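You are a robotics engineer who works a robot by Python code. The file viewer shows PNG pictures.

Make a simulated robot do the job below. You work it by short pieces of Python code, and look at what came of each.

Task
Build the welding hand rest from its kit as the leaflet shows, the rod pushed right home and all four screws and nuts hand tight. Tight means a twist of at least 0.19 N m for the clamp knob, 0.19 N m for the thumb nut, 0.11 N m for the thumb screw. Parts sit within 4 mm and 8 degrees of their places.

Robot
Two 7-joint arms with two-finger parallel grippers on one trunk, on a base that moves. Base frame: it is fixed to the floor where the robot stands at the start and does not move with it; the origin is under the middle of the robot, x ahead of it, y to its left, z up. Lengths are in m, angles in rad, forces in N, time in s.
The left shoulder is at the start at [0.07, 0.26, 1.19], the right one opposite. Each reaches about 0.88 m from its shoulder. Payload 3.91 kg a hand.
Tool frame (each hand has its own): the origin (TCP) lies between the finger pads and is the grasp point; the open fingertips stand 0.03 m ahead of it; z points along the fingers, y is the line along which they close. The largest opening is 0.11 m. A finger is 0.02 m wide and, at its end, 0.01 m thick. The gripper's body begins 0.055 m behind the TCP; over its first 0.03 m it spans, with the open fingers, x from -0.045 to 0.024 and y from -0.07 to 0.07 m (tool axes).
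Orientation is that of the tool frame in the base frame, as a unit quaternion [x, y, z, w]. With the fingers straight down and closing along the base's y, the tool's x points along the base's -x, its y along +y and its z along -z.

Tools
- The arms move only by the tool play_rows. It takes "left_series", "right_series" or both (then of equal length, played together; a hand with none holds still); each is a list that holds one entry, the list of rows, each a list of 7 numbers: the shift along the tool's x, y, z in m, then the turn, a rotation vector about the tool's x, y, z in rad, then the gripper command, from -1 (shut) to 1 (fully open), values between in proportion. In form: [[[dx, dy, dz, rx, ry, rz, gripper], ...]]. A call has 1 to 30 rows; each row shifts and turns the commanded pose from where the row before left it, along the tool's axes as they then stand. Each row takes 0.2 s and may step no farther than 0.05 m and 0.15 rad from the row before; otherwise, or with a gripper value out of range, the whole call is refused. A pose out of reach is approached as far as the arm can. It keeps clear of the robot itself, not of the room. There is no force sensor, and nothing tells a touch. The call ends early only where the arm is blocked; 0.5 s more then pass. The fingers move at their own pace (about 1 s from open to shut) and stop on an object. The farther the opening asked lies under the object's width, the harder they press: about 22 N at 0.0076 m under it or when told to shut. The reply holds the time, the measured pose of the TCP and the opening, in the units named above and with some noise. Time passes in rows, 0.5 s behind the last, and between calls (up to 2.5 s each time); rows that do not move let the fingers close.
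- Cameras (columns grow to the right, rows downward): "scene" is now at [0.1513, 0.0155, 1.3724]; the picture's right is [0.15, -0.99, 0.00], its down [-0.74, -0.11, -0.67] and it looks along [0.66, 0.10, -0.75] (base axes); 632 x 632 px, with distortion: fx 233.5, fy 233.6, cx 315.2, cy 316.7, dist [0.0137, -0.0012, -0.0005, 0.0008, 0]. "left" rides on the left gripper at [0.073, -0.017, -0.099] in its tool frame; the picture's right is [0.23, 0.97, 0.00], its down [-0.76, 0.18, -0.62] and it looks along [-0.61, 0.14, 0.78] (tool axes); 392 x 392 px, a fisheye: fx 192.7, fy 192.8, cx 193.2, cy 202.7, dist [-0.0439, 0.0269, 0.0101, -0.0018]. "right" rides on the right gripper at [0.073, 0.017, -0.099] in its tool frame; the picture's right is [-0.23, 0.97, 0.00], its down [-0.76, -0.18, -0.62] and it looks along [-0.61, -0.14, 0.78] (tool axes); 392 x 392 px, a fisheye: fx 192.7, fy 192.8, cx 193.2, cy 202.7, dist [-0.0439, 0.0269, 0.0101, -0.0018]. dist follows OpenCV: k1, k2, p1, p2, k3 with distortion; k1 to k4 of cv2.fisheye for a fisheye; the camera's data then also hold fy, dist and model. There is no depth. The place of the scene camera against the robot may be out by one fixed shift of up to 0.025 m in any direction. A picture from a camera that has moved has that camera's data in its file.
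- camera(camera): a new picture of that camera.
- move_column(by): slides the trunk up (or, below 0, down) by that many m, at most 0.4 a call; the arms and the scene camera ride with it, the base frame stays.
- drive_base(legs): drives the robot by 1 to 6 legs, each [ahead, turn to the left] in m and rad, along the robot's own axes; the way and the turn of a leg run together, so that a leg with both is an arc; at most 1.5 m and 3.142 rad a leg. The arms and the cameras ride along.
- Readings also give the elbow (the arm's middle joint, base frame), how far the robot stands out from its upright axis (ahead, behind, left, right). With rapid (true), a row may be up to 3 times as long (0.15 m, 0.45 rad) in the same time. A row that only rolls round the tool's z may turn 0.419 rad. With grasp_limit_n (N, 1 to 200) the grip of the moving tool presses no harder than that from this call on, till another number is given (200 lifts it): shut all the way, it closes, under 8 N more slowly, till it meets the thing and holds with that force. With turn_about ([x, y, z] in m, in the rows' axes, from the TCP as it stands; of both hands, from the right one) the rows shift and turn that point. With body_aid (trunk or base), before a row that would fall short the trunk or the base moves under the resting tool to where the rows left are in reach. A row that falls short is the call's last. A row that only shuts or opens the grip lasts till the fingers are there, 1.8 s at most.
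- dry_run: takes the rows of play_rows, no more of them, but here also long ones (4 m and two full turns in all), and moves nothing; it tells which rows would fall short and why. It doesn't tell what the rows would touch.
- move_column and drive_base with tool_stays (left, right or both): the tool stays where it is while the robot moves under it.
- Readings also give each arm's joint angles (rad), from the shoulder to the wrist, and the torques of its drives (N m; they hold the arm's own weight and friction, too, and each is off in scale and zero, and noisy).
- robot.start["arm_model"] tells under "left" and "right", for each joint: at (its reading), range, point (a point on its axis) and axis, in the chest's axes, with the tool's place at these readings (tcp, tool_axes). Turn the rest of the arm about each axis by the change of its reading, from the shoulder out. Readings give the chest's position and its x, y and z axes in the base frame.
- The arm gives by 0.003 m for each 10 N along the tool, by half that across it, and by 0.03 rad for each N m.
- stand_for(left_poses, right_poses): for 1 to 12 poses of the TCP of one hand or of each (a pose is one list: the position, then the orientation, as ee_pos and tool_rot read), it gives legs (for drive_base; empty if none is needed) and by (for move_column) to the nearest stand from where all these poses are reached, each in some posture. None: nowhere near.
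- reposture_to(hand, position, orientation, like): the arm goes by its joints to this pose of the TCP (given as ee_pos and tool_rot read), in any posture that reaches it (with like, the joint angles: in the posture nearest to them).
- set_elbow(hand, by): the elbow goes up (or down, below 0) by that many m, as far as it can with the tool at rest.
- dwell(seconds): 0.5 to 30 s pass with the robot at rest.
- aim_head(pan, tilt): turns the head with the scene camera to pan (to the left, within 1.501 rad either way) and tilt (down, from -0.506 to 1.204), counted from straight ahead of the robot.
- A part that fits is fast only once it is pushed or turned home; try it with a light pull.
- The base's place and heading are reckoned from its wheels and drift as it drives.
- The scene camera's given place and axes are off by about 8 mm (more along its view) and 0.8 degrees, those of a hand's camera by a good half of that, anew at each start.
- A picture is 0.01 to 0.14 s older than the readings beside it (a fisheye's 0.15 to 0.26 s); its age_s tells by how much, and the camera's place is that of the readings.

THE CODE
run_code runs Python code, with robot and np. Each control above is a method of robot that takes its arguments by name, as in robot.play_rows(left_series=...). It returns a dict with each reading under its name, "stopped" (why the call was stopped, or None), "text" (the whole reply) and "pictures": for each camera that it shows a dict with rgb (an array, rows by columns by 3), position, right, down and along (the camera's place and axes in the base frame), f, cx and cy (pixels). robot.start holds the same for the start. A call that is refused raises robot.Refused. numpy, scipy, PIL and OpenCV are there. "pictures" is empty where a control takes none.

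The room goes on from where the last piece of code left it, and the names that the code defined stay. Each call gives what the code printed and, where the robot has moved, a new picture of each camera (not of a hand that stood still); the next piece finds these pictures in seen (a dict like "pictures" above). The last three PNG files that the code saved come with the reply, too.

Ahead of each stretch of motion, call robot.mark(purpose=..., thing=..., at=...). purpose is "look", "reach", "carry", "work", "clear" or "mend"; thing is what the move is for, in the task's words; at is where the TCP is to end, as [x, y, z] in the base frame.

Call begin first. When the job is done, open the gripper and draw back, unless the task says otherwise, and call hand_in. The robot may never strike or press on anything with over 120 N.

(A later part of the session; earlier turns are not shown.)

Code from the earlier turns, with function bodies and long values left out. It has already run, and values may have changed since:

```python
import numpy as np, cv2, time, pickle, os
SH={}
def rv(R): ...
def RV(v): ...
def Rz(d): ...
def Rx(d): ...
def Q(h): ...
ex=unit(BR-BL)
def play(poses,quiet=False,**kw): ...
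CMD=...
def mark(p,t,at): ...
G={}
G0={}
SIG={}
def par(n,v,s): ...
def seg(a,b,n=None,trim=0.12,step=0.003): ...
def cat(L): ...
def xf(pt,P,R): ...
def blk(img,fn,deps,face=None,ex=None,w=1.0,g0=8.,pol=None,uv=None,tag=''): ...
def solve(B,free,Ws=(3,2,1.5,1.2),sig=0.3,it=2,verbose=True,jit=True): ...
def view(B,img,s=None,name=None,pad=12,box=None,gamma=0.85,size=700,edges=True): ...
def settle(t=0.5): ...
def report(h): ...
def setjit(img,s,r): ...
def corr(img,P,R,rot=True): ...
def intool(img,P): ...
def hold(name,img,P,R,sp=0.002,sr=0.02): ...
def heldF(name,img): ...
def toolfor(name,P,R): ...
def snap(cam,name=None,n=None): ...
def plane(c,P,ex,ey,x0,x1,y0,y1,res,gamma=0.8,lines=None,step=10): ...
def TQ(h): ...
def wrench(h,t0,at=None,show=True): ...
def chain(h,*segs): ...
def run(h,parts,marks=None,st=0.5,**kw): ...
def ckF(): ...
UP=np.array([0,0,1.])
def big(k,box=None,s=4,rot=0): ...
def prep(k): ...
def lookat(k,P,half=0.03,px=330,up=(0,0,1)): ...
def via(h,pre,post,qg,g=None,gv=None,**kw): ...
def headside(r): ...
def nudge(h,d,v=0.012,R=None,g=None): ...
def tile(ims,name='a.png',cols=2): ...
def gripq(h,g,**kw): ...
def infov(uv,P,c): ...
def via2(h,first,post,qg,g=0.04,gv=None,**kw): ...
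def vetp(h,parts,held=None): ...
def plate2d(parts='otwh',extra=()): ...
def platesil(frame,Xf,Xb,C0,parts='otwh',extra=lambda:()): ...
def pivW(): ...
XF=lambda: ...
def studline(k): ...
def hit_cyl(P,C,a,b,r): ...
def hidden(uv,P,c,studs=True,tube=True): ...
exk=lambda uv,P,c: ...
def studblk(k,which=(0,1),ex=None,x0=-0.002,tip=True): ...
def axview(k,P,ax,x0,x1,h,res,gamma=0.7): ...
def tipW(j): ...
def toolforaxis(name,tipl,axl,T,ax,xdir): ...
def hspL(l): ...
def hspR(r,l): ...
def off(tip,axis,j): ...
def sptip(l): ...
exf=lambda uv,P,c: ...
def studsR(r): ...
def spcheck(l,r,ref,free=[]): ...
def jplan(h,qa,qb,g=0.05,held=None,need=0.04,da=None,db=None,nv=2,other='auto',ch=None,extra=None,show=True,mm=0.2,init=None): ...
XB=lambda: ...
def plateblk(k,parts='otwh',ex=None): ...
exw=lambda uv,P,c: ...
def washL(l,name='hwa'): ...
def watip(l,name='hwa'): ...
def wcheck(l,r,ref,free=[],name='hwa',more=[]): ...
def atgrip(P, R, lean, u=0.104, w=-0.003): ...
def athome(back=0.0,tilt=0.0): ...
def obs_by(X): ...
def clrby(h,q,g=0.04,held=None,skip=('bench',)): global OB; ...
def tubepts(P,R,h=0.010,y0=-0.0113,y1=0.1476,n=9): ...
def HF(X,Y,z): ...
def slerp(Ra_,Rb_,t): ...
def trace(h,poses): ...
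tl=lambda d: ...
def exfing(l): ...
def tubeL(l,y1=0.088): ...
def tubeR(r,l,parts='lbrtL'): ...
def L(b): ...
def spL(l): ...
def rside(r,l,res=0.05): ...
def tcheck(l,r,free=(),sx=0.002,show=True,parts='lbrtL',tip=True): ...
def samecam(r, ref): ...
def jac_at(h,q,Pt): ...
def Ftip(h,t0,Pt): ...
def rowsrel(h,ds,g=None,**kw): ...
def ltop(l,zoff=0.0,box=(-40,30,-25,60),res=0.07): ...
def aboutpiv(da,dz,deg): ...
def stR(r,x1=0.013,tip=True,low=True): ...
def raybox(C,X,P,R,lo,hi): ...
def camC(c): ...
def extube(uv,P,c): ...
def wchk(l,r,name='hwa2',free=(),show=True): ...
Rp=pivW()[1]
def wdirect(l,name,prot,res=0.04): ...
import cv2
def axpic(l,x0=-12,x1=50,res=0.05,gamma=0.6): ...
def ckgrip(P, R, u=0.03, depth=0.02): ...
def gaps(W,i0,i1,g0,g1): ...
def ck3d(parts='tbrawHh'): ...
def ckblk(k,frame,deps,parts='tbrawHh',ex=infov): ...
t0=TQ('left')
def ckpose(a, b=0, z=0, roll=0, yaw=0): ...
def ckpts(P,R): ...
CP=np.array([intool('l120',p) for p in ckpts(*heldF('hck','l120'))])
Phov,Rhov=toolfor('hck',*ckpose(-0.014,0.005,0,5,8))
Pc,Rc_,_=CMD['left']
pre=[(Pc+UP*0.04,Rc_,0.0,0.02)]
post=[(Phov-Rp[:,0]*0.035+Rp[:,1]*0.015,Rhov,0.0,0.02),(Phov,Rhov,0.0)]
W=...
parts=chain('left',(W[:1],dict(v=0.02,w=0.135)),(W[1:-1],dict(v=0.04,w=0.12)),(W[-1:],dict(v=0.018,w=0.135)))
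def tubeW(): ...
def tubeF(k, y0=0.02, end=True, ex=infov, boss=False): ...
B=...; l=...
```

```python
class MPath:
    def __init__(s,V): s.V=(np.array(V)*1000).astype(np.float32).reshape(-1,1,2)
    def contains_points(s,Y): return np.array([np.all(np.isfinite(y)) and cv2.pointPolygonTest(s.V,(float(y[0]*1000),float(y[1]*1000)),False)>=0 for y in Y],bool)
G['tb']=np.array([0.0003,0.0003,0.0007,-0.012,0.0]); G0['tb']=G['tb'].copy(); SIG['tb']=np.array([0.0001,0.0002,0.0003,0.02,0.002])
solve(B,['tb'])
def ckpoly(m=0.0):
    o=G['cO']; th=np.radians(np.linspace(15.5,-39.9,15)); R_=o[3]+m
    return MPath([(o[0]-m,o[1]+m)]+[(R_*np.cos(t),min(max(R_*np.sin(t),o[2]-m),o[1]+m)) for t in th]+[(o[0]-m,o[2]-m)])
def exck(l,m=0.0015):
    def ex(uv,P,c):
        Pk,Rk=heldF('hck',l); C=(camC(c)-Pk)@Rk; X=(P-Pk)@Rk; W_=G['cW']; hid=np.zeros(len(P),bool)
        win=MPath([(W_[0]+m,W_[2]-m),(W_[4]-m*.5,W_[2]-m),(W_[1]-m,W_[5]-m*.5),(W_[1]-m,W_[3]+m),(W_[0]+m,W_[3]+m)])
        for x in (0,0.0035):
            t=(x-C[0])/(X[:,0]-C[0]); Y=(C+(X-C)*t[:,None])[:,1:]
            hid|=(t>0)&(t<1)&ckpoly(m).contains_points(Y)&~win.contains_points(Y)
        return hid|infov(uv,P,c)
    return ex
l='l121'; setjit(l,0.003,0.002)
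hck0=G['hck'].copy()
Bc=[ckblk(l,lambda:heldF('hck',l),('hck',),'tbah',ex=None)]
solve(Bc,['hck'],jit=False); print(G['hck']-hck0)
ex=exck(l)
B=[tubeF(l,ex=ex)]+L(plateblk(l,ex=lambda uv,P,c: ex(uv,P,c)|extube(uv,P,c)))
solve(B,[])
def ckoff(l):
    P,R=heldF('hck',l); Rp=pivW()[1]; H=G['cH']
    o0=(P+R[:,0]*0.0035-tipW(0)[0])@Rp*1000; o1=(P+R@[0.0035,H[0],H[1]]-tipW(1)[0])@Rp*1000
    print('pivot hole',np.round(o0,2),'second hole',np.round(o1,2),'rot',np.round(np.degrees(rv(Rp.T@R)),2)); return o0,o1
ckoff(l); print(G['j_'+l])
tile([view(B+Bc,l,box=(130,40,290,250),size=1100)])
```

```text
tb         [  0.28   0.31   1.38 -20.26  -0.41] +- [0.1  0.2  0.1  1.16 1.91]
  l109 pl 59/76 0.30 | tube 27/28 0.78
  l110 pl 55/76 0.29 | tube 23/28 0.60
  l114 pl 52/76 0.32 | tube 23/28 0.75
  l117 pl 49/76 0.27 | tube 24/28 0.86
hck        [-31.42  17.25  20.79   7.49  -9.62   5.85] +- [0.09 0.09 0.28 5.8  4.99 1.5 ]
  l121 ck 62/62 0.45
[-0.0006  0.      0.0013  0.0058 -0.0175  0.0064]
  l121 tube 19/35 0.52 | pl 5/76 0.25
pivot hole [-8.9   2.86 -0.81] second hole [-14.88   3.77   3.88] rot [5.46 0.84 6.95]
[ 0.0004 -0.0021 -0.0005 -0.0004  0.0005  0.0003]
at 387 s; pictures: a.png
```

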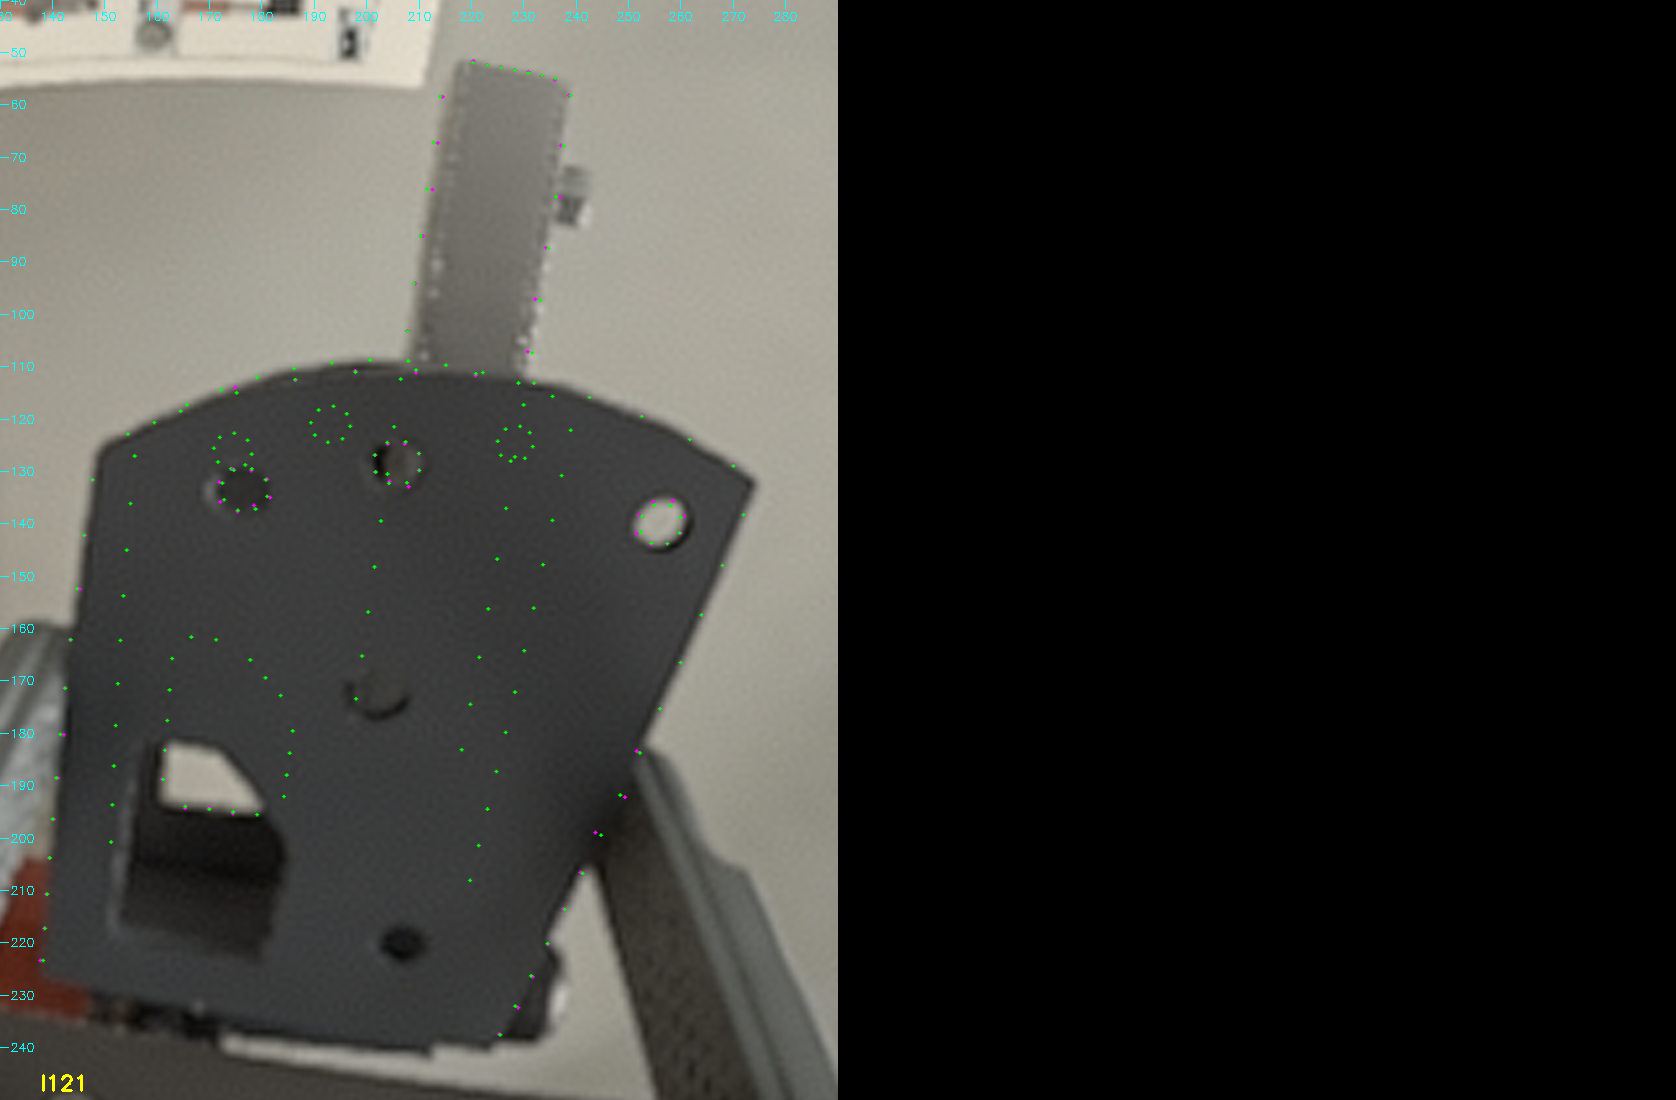

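```python
G['hck']=hck0.copy()
par('cT',np.array([0.0035,0.0003]),np.array([0.0005,0.0003]))
def ckR(r,l,w0=-0.018,parts='fb'):
    prep(r); Pk,Rk=heldF('hck',l); C=(camC(SH[r])-Pk)@Rk; A=lambda *v: np.array(v,float)
    def fn(c):
        o=G['cO']; T,bl=G['cT']; E=[]
        if 'b' in parts: E.append(seg(A(T-bl,o[0],w0),A(T-bl,o[0],o[1]),n=12,trim=0.05))
        if 'f' in parts: E.append(seg(A(bl,o[0],w0),A(bl,o[0],o[1]),n=12,trim=0.05))
        if 't' in parts: E.append(seg(A(bl,o[0],o[1]),A(T-bl,o[0],o[1]),n=2,trim=0.3))
        return xf(cat(E),*heldF('hck',l))
    print('camera in cheek frame',np.round(C*1000))
    return blk(r,fn,('hck','cT','j_'+l),tag='ck')
def winL(l):
    def fn(c):
        W_=G['pW']; A=lambda *v: np.array(v,float); X0=0.0132
        E=[seg(A(X0+0.004,W_[0],W_[2]),A(X0+0.004,W_[0],W_[3]),n=8,trim=0.1),seg(A(X0,W_[0],W_[3]),A(X0,W_[1],W_[3]),n=14,trim=0.05)]
        return xf(cat(E),*pivW())
    return fn
print(XF,XB)
def cchk(l,r,rparts='fb',show=True,ref='r109',free=()):
    setjit(l,0.003,0.002)
    if 'j_'+r not in G: samecam(r,ref)
    ex=exck(l)
    B=[tubeF(l,ex=ex)]+L(plateblk(l,ex=lambda uv,P,c: ex(uv,P,c)|extube(uv,P,c)))+[ckR(r,l,parts=rparts),stR(r)]+L(headside(r))
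    solve(B,list(free))
    o=ckoff(l)
    if show: tile([view(B,l,box=(130,40,290,250),size=900),view(B,r,box=(195,85,255,150),size=900)])
    return o
samecam('r109','r99')
o=cchk('l121','r121',free=['cT'])
```

```text
<function <lambda> at 0x7f1882648cc0> <function <lambda> at 0x7f18825d8720>
camera in cheek frame [  -1. -304.   82.]
cT         [2.29 1.03] +- [0.36 0.19]
  l121 tube 19/35 0.58 | pl 4/76 0.43
  r121 ck 24/24 0.28 | st 14/14 0.34 |  24/24 0.42
pivot hole [-10.75   3.27  -0.73] second hole [-17.39   4.01   3.66] rot [5.11 0.44 7.92]
at 387 s; pictures: a.png
```

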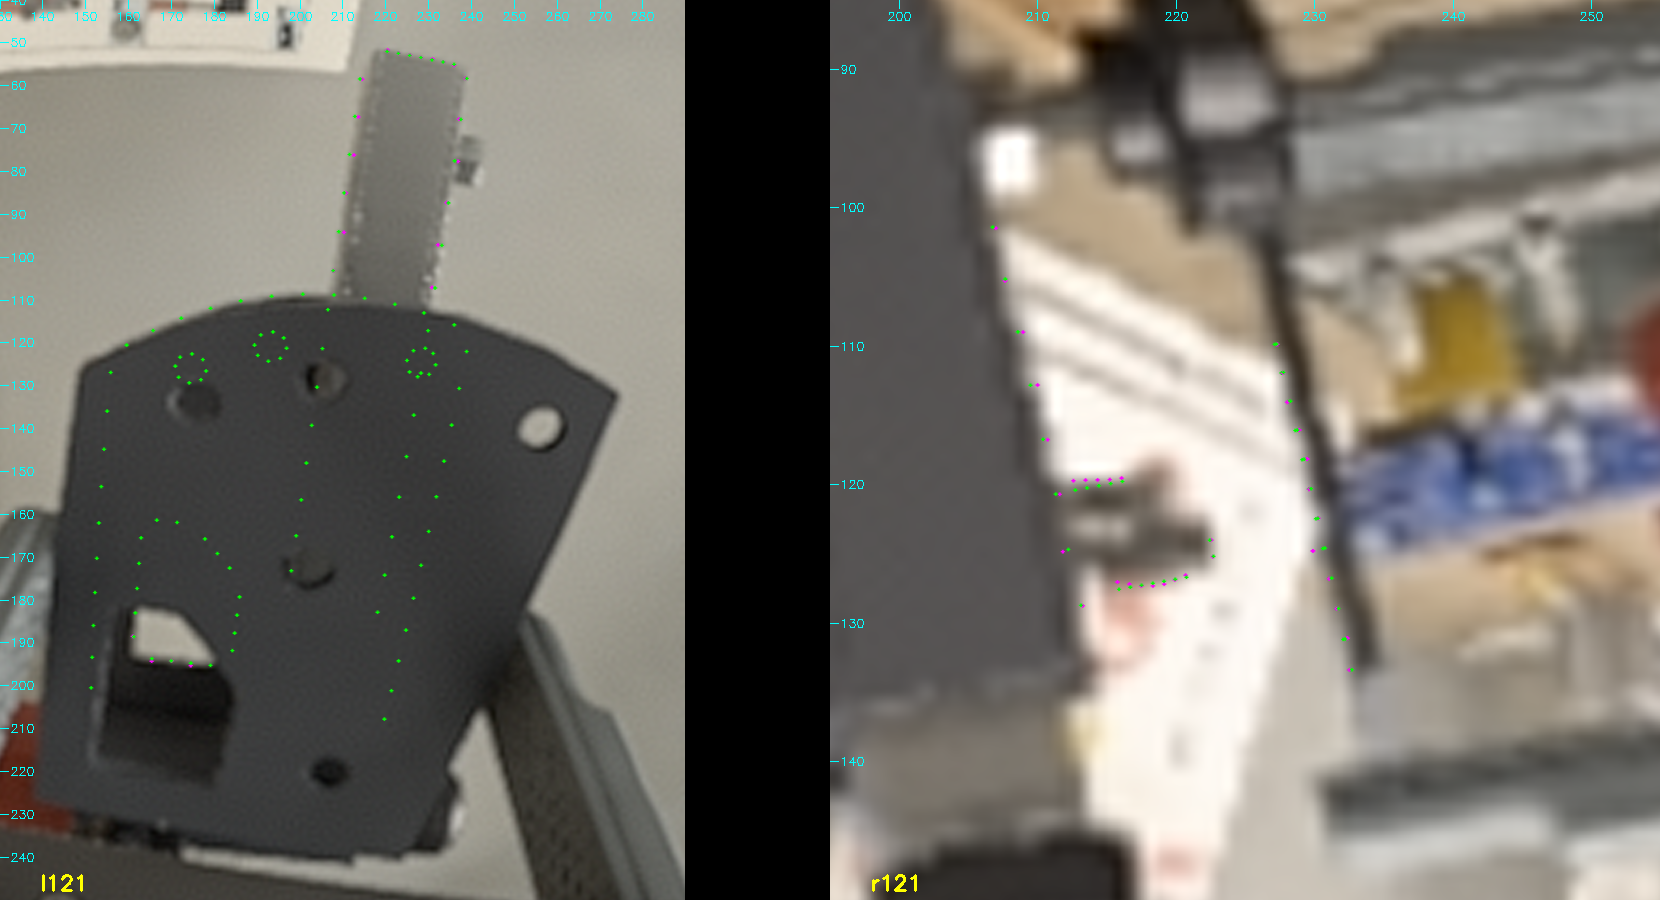

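```python
G['cT']=np.array([0.0035,0.0004]); G0['cT']=G['cT'].copy()
o=cchk('l121','r121',rparts='b'); print(G['j_l121'],G['j_r121'])
```

```text
camera in cheek frame [  -1. -309.   85.]
  l121 tube 19/35 0.45 | pl 2/76 0.75
  r121 ck 12/12 0.27 | st 14/14 0.28 |  24/24 0.48
pivot hole [-12.34   2.8   -0.76] second hole [-18.98   3.53   3.6 ] rot [5.08 0.45 7.92]
[-0.0017 -0.0025 -0.0006 -0.0011  0.0006  0.    ] [-0.0023 -0.001  -0.0013  0.0023  0.0006  0.0009]
at 387 s; pictures: a.png
```

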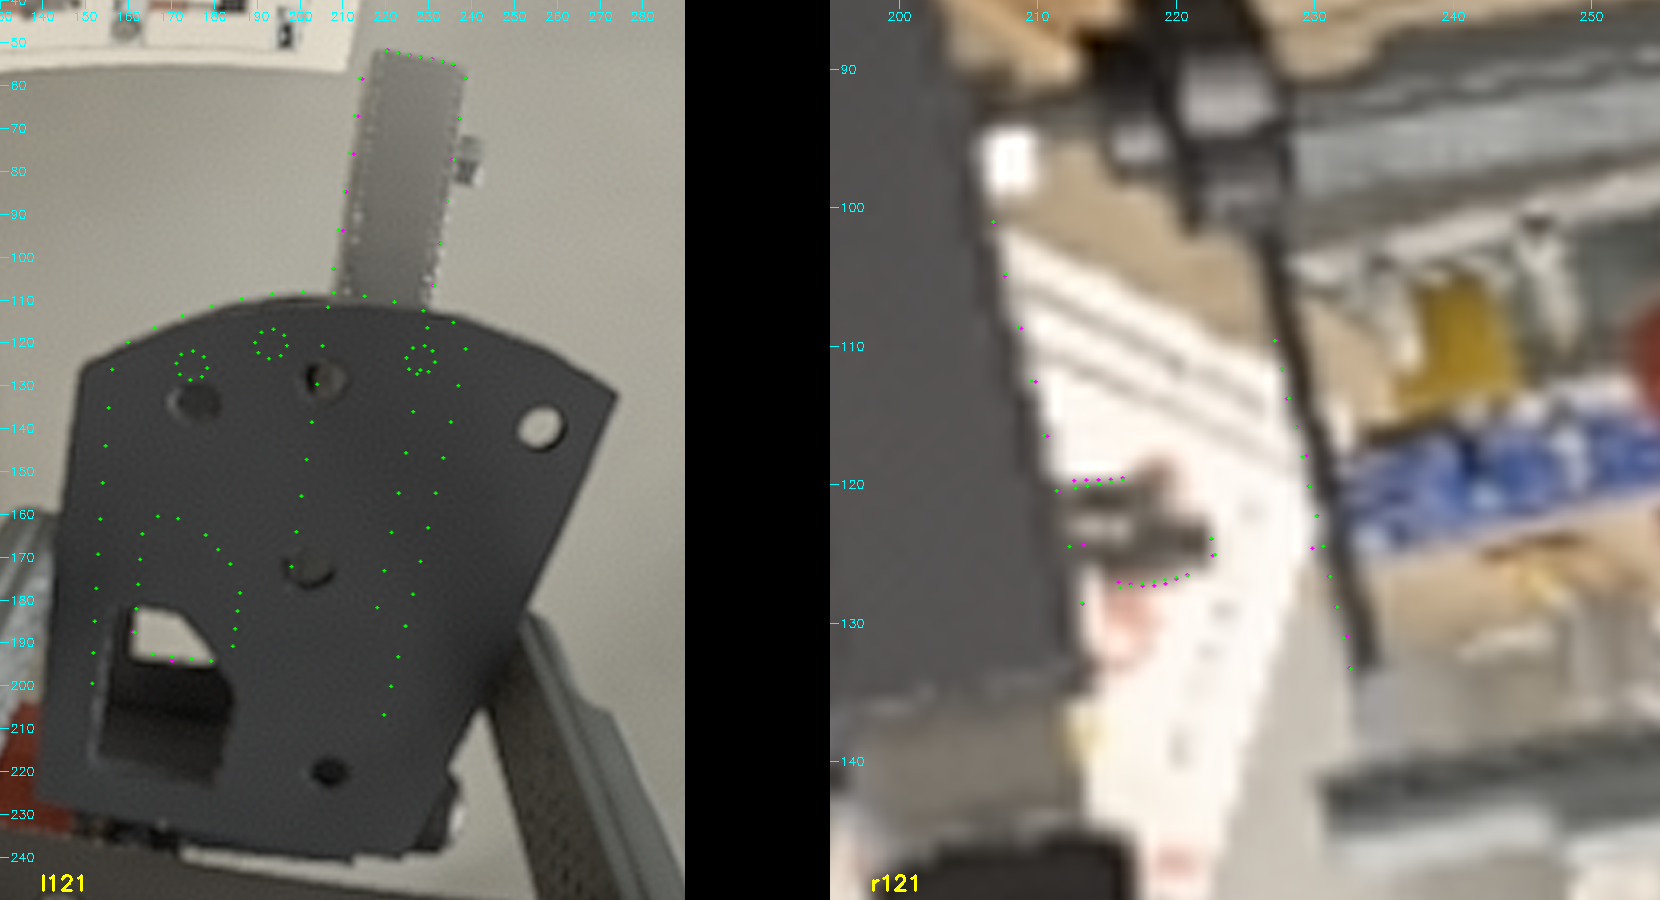

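```python
d=Rp@np.array([0.010,-0.0030,0.0007])
mark('carry','front cheek',CMD['left'][0]+d)
nudge('left',d,v=0.012)
settle()
snap('left','l122');snap('right','r122')
o=cchk('l122','r122',rparts='b',ref='r121',show=False)
def holes(l,res=0.05,gamma=0.5):
    prep(l); P,R=heldF('hck',l); H=G['cH']; out=[]
    for (u,w) in ((0,0),(H[0],H[1])):
        im=np.ascontiguousarray(plane(SH[l],P+R@[0,u,w],-R[:,1],R[:,2],-10,22,-12,12,res,gamma=gamma,step=2))
        for t in np.linspace(0,2*np.pi,24): cv2.circle(im,(int((10+4.3*np.cos(t))/res),int((12+4.3*np.sin(t))/res)),1,(255,0,0),-1)
        out.append(im)
    return out
tile(holes('l122')+[big('l122',(130,40,290,250),3),lookat('r122',tipW(0)[0]-UP*0.015,0.045,630)])
```

```text
left P [0.5012 0.0443 1.0739] err mm [ 1.6 -0.3  0.6] (read [ 1.7 -1.3 -0.4] ) rot err deg [ 0.05  0.06 -0.12] gap 0.0844 
   q [-0.2   0.13 -0.7   2.04  1.19 -0.07 -1.88] tq [ 4.76  0.25  1.44  9.01 -0.5   1.24 -0.05]
camera in cheek frame [ -10. -305.   84.]
  l122 tube 19/35 0.34 | pl 9/76 1.02
  r122 ck 12/12 0.24 | st 14/14 0.28 |  24/24 0.35
pivot hole [-3.44  1.16 -0.56] second hole [-10.04   1.91   3.86] rot [5.15 0.45 7.86]
at 389 s; pictures: scene, left, a.png
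```

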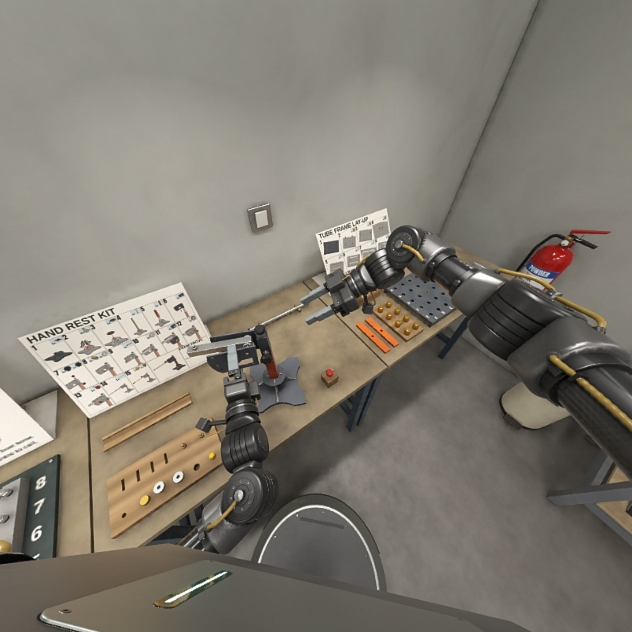

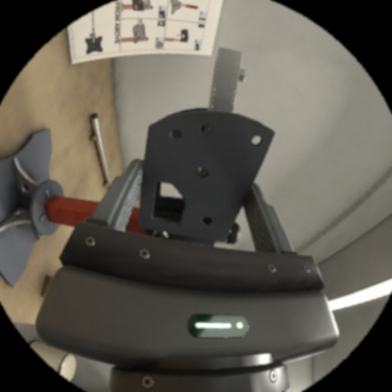

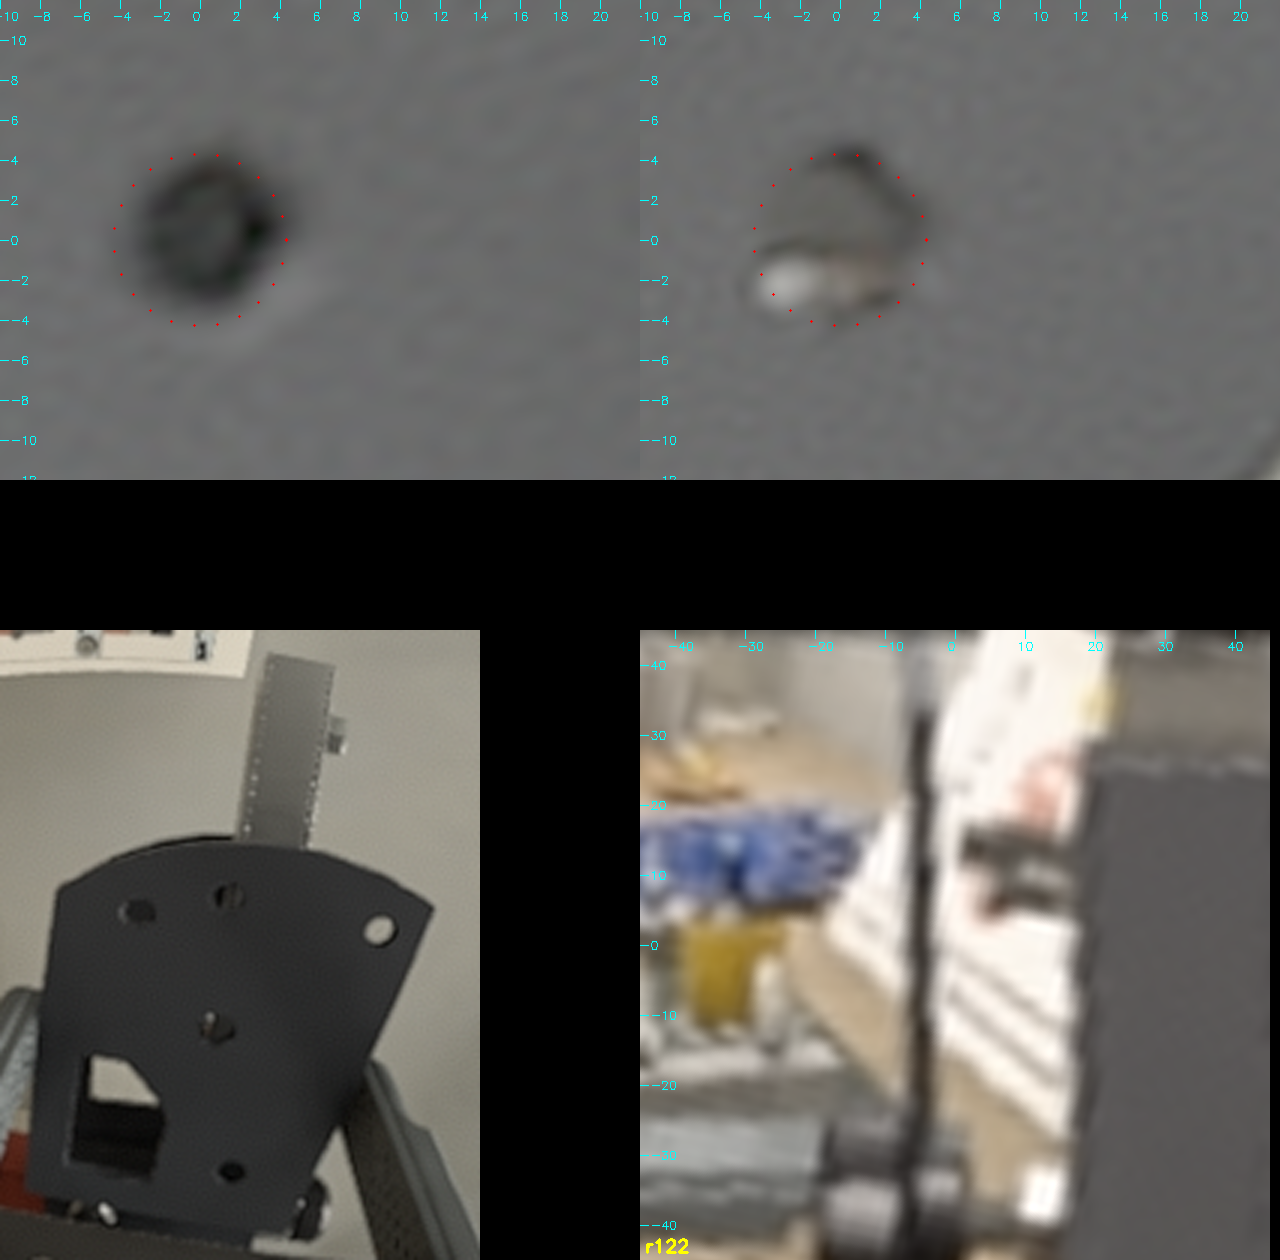

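```python
t0=TQ('left')
mark('carry','front cheek',CMD['left'][0]+Rp@[0.008,-0.0011,0.0005])
rowsrel('left',[(1,-0.7,0.3),(2.3,-1.1,0.5),(4,-1.1,0.5),(6,-1.1,0.5),(8,-1.1,0.5)])
settle(); report('left')
wrench('left',t0,at=tipW(0)[0])
snap('left','l123');snap('right','r123')
def stRlow(r):
    return stR(r,tip=False)
def cchk(l,r,rparts='b',ref='r121',free=(),tip=False,w0=-0.018):
    setjit(l,0.003,0.002)
    if 'j_'+r not in G: samecam(r,ref)
    ex=exck(l)
    B=[tubeF(l,ex=ex)]+L(plateblk(l,ex=lambda uv,P,c: ex(uv,P,c)|extube(uv,P,c)))+[ckR(r,l,parts=rparts,w0=w0)]+L(headside(r))
    solve(B,list(free))
    return ckoff(l),B
o,B=cchk('l122','r122')
o,B=cchk('l123','r123',ref='r122')
tile(holes('l123')+[big('l123',(130,40,290,250),3),lookat('r123',tipW(0)[0]-UP*0.015,0.045,630)])
```

```text
left P [0.5104 0.0429 1.0746] err mm [2.9 0.2 0.8] (read [ 3.1 -0.6 -0.5] ) rot err deg [ 0.1   0.03 -0.15] gap 0.0844 
   q [-0.18  0.12 -0.7   2.03  1.18 -0.08 -1.88] tq [ 5.79 -0.18  1.24  9.26 -0.67  1.26 -0.04]
   push N [ 0.3 -0.6  0.5] Nm [0.01 0.01 0.02] dtq [ 0.78 -0.11 -0.22  0.16 -0.15  0.06  0.  ]
camera in cheek frame [  -7. -302.   84.]
  l122 tube 19/35 0.40 | pl 10/76 0.78
  r122 ck 12/12 0.33 |  24/24 0.29
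pivot hole [-2.79  1.43 -0.49] second hole [-9.38  2.18  3.95] rot [5.17 0.45 7.85]
camera in cheek frame [ -19. -299.   80.]
  l123 tube 19/35 0.72 | pl 11/76 0.42
  r123 ck 12/12 0.40 |  24/24 0.27
pivot hole [ 5.7   0.54 -0.06] second hole [-0.89  1.32  4.46] rot [5.28 0.43 7.85]
at 391 s; pictures: scene, left, a.png
```

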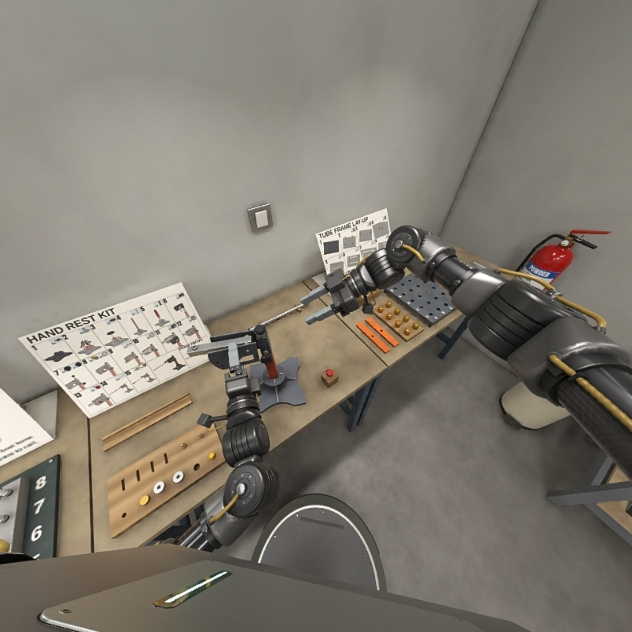

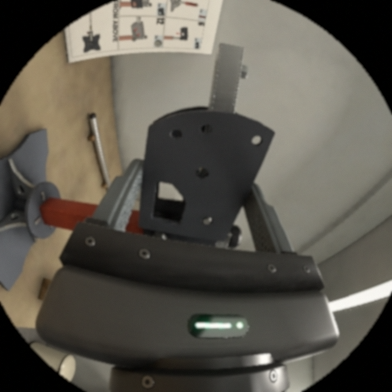

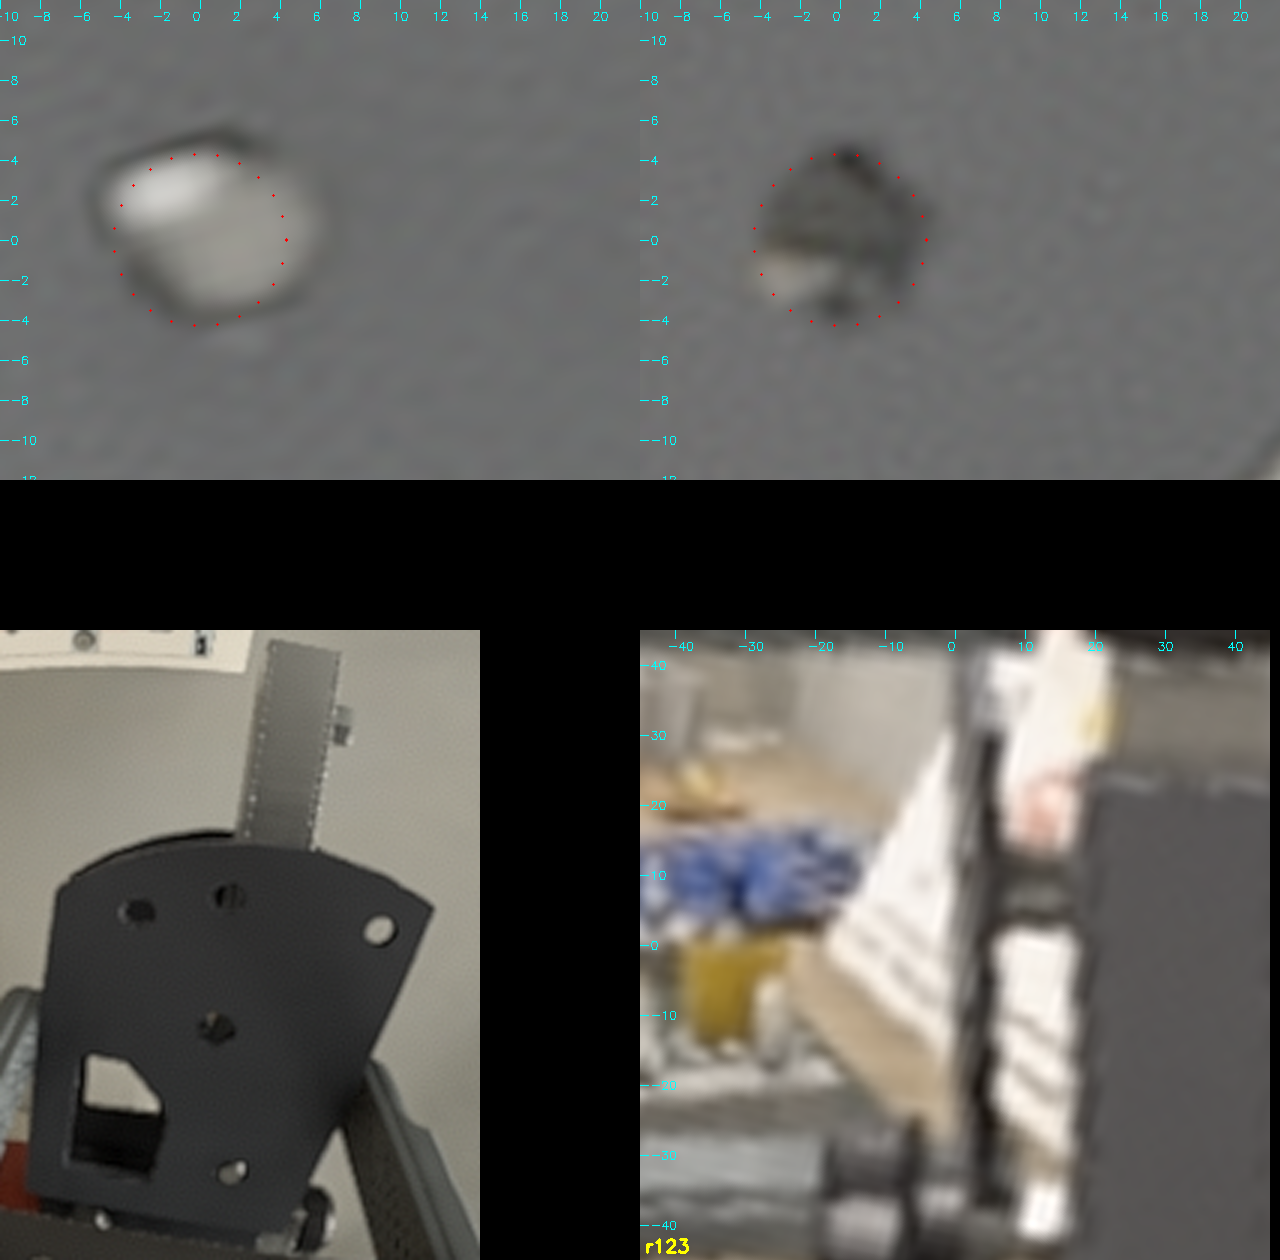

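```python
print([np.round(G['j_'+k][3:]*1000,1) for k in ('l87','l89','l109','l110','l114','l117')])
def ckcmd(l,a,b,z,roll,yaw):
    # command that takes the cheek, as seen in l, to the given pose
    t,axx=tipW(0); Rp=pivW()[1]; R=Rp@Rz(yaw)@Rx(roll)
    P=t+Rp@np.array([a,b,z])*1e-3-R[:,0]*0.0035
    Pt,Rt=toolfor('hck',P,R); Pk,Rk=corr(l,Pt,Rt); return (Pk,Rk,0.0)
l='l123'
poses=[ckcmd(l,5.2,0.4,0,3.8,7.85),ckcmd(l,4.9,0.3,0,2.0,7.85),ckcmd(l,4.9,0.2,0,0.3,7.7),ckcmd(l,4.9,0.2,0,-0.2,7.0),ckcmd(l,5.0,0.2,0,-0.2,5.3),ckcmd(l,5.4,0.2,0,-0.2,3.4),ckcmd(l,6.2,0.2,0,-0.2,1.5),ckcmd(l,7.5,0.2,0,-0.2,0.0)]
for p in poses: print(np.round((p[0]-CMD['left'][0])@Rp*1000,2),np.round(np.degrees(rv(p[1]@CMD['left'][1].T)@Rp),2))
t0=TQ('left')
mark('carry','front cheek',poses[-1][0])
play({'left':poses},quiet=True); settle(); report('left')
wrench('left',t0,at=(tipW(0)[0]+tipW(1)[0])/2)
snap('left','l124');snap('right','r124')
o,B=cchk('l124','r124',ref='r123')
tile(holes('l124')+[view(B,'l124',box=(130,20,290,250),size=800),view(B,'r124',box=(195,85,255,150),size=700)])
```

```text
[array([-2.3,  0.5,  0.3]), array([-6.5,  0.6,  1.7]), array([-1.8, -0.3,  0.2]), array([0.5, 0.1, 0.3]), array([-4.4, -1.1,  1. ]), array([-2.7,  0.9,  0.3])]
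[-0.42 -0.51 -0.81] [-1.47 -0.27 -0.01]
[-0.65 -1.1  -1.81] [-3.25 -0.52 -0.01]
[-0.51 -1.61 -2.75] [-4.94 -0.75 -0.16]
[-0.15 -1.44 -3.02] [-5.43 -0.79 -0.86]
[ 0.79 -0.67 -3.02] [-5.44 -0.72 -2.56]
[ 2.16  0.15 -3.02] [-5.45 -0.64 -4.46]
[ 3.96  0.94 -3.02] [-5.46 -0.56 -6.36]
[ 6.07  1.54 -3.02] [-5.46 -0.49 -7.86]
left P [0.5127 0.0437 1.0711] err mm [-0.9  0.1  0.3] (read [ 1.3 -1.  -0.3] ) rot err deg [-0.01  0.2   0.07] gap 0.0844 
   q [-0.2   0.24 -0.7   2.06  1.08 -0.13 -1.69] tq [ 5.51  1.34  2.79  9.83 -0.22  1.41 -0.01]
   push N [2.5 1.8 0.7] Nm [-0.01  0.03 -0.1 ] dtq [-0.28  1.52  1.55  0.57  0.45  0.15  0.03]
camera in cheek frame [  22. -307.   50.]
  l124 tube 16/35 0.44 | pl 11/76 0.28
  r124 ck 11/12 0.23 |  24/24 0.25
pivot hole [5.62 0.77 0.26] second hole [5.07 0.54 0.21] rot [-0.49  0.11  0.31]
at 393 s; pictures: scene, left, a.png
```

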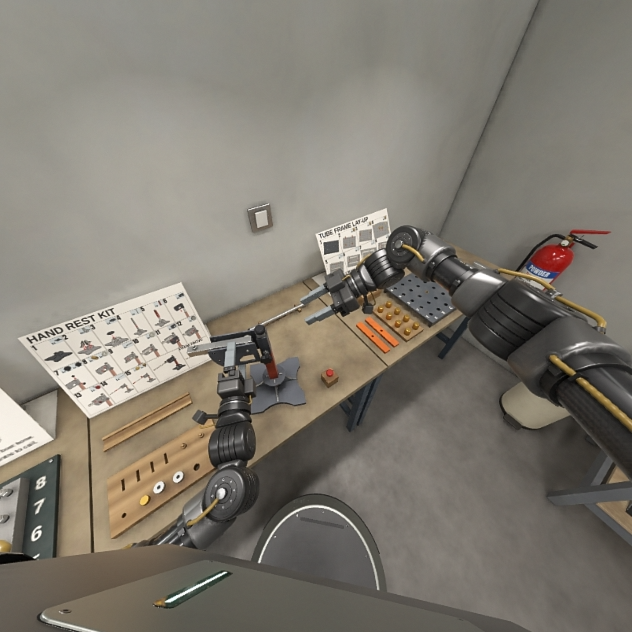

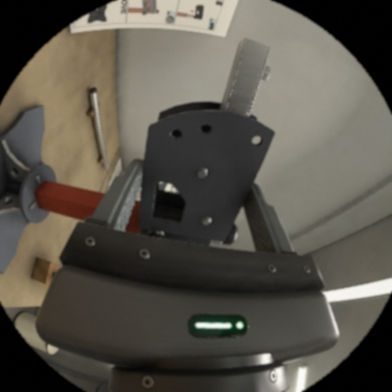

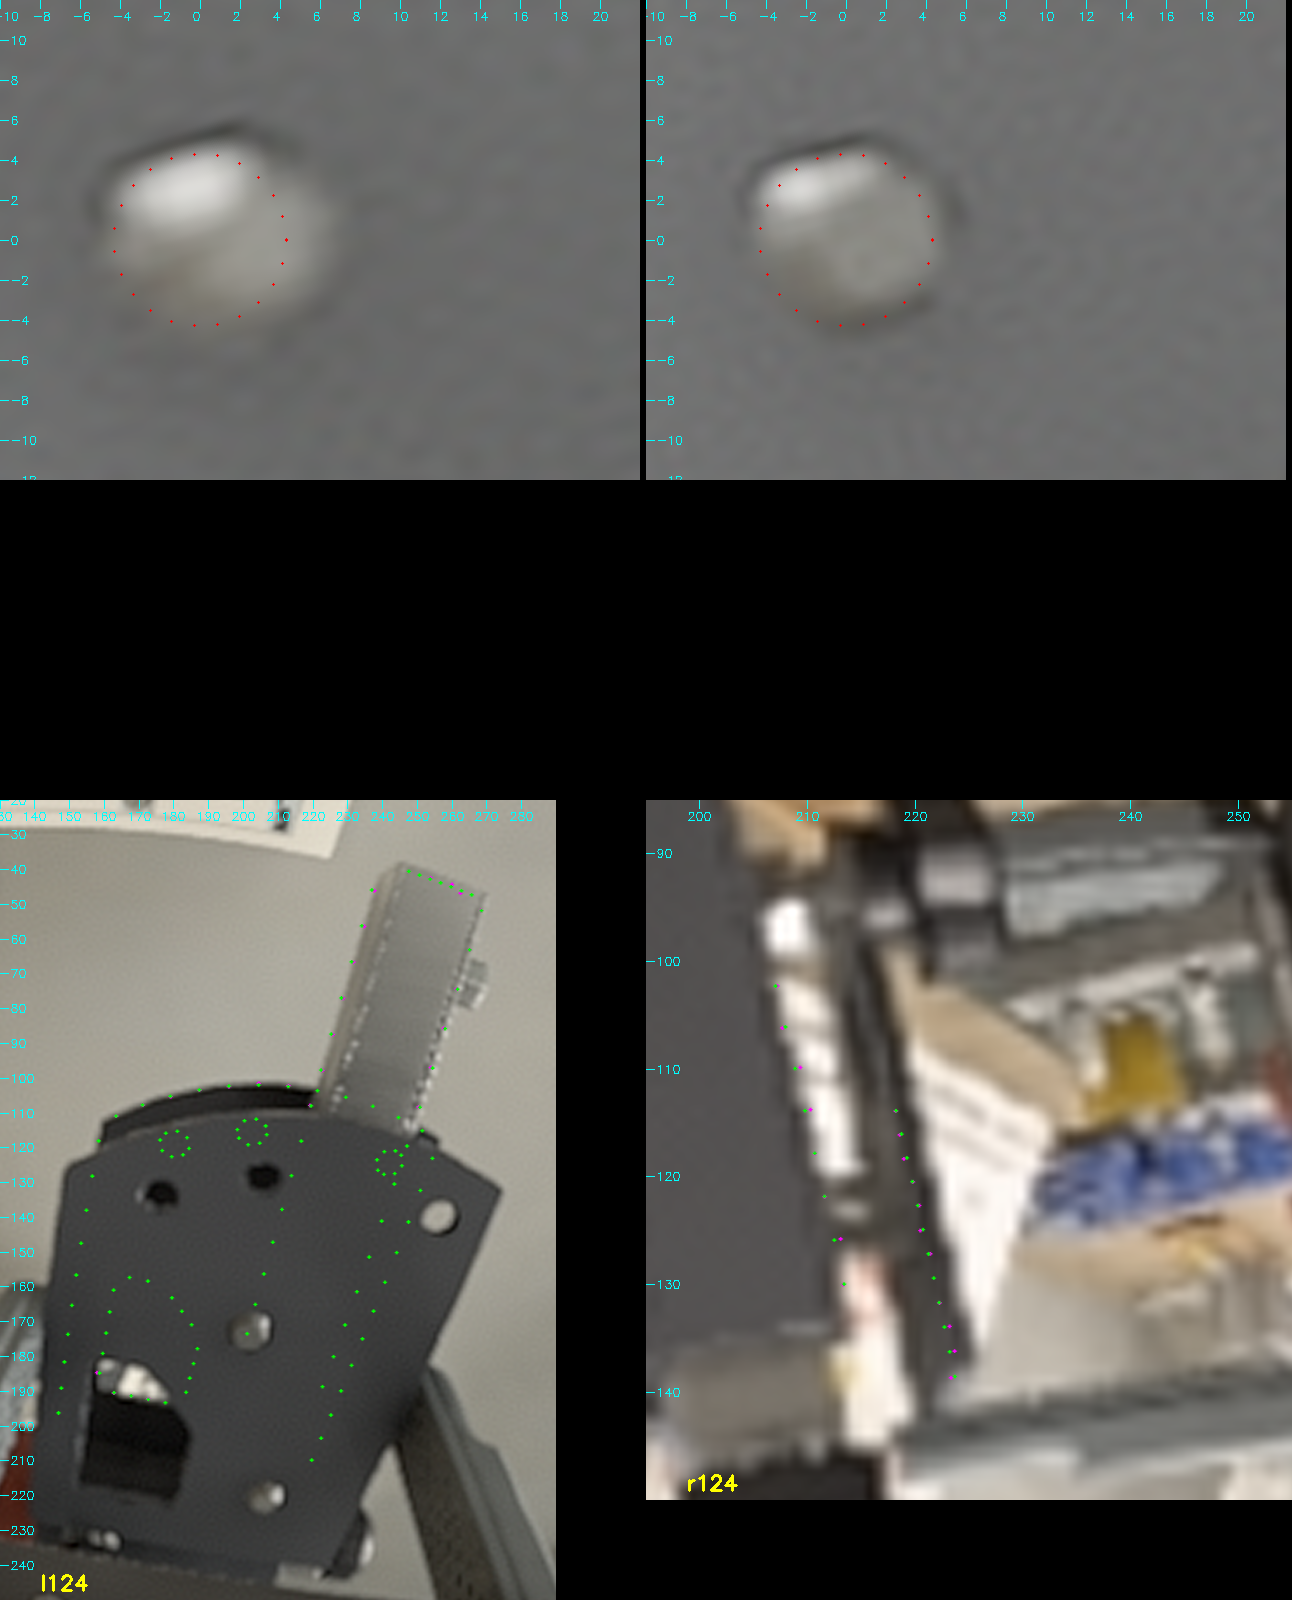

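```python
o,B=cchk('l124','r124',rparts='f',w0=-0.03)
d=np.array([14.0-o[0][0],-(o[0][1]+o[1][1])/2*0.8,-(o[0][2]+o[1][2])/2])
print(d)
t0=TQ('left')
mark('carry','front cheek',CMD['left'][0]+Rp@d*1e-3)
rowsrel('left',[d*[0.25,0.6,0.6],d*[0.5,1,1],d*[0.75,1,1],d])
settle(); report('left')
wrench('left',t0,at=(tipW(0)[0]+tipW(1)[0])/2)
snap('left','l125');snap('right','r125')
o,B=cchk('l125','r125',ref='r124',rparts='f',w0=-0.03)
tile(holes('l125')+[view(B,'l125',box=(130,20,290,250),size=800),view(B,'r125',box=(195,85,255,150),size=700)])
```

```text
camera in cheek frame [  24. -308.   52.]
  l124 tube 15/35 0.40 | pl 11/76 0.34
  r124 ck 12/12 0.21 |  24/24 0.26
pivot hole [5.31 0.75 0.08] second hole [4.77 0.53 0.05] rot [-0.47  0.11  0.3 ]
[ 8.6888 -0.509  -0.0648]
left P [0.5222 0.0426 1.0718] err mm [-0.   0.4  1.2] (read [ 1.7 -1.   0. ] ) rot err deg [-0.11 -0.05  0.15] gap 0.0844 
   q [-0.18  0.24 -0.69  2.03  1.07 -0.14 -1.67] tq [ 5.6   1.16  2.27  9.34 -0.48  1.19 -0.06]
   push N [ 0.2 -1.2 -1. ] Nm [ 0.03 -0.01  0.02] dtq [ 0.09 -0.18 -0.52 -0.49 -0.26 -0.22 -0.05]
camera in cheek frame [  13. -307.   49.]
  l125 tube 16/35 0.44 | pl 12/76 0.32
  r125 ck 12/12 0.27 |  24/24 0.34
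pivot hole [14.    0.26 -0.06] second hole [13.48 -0.   -0.2 ] rot [-0.61 -0.25  0.41]
at 395 s; pictures: scene, left, a.png
```

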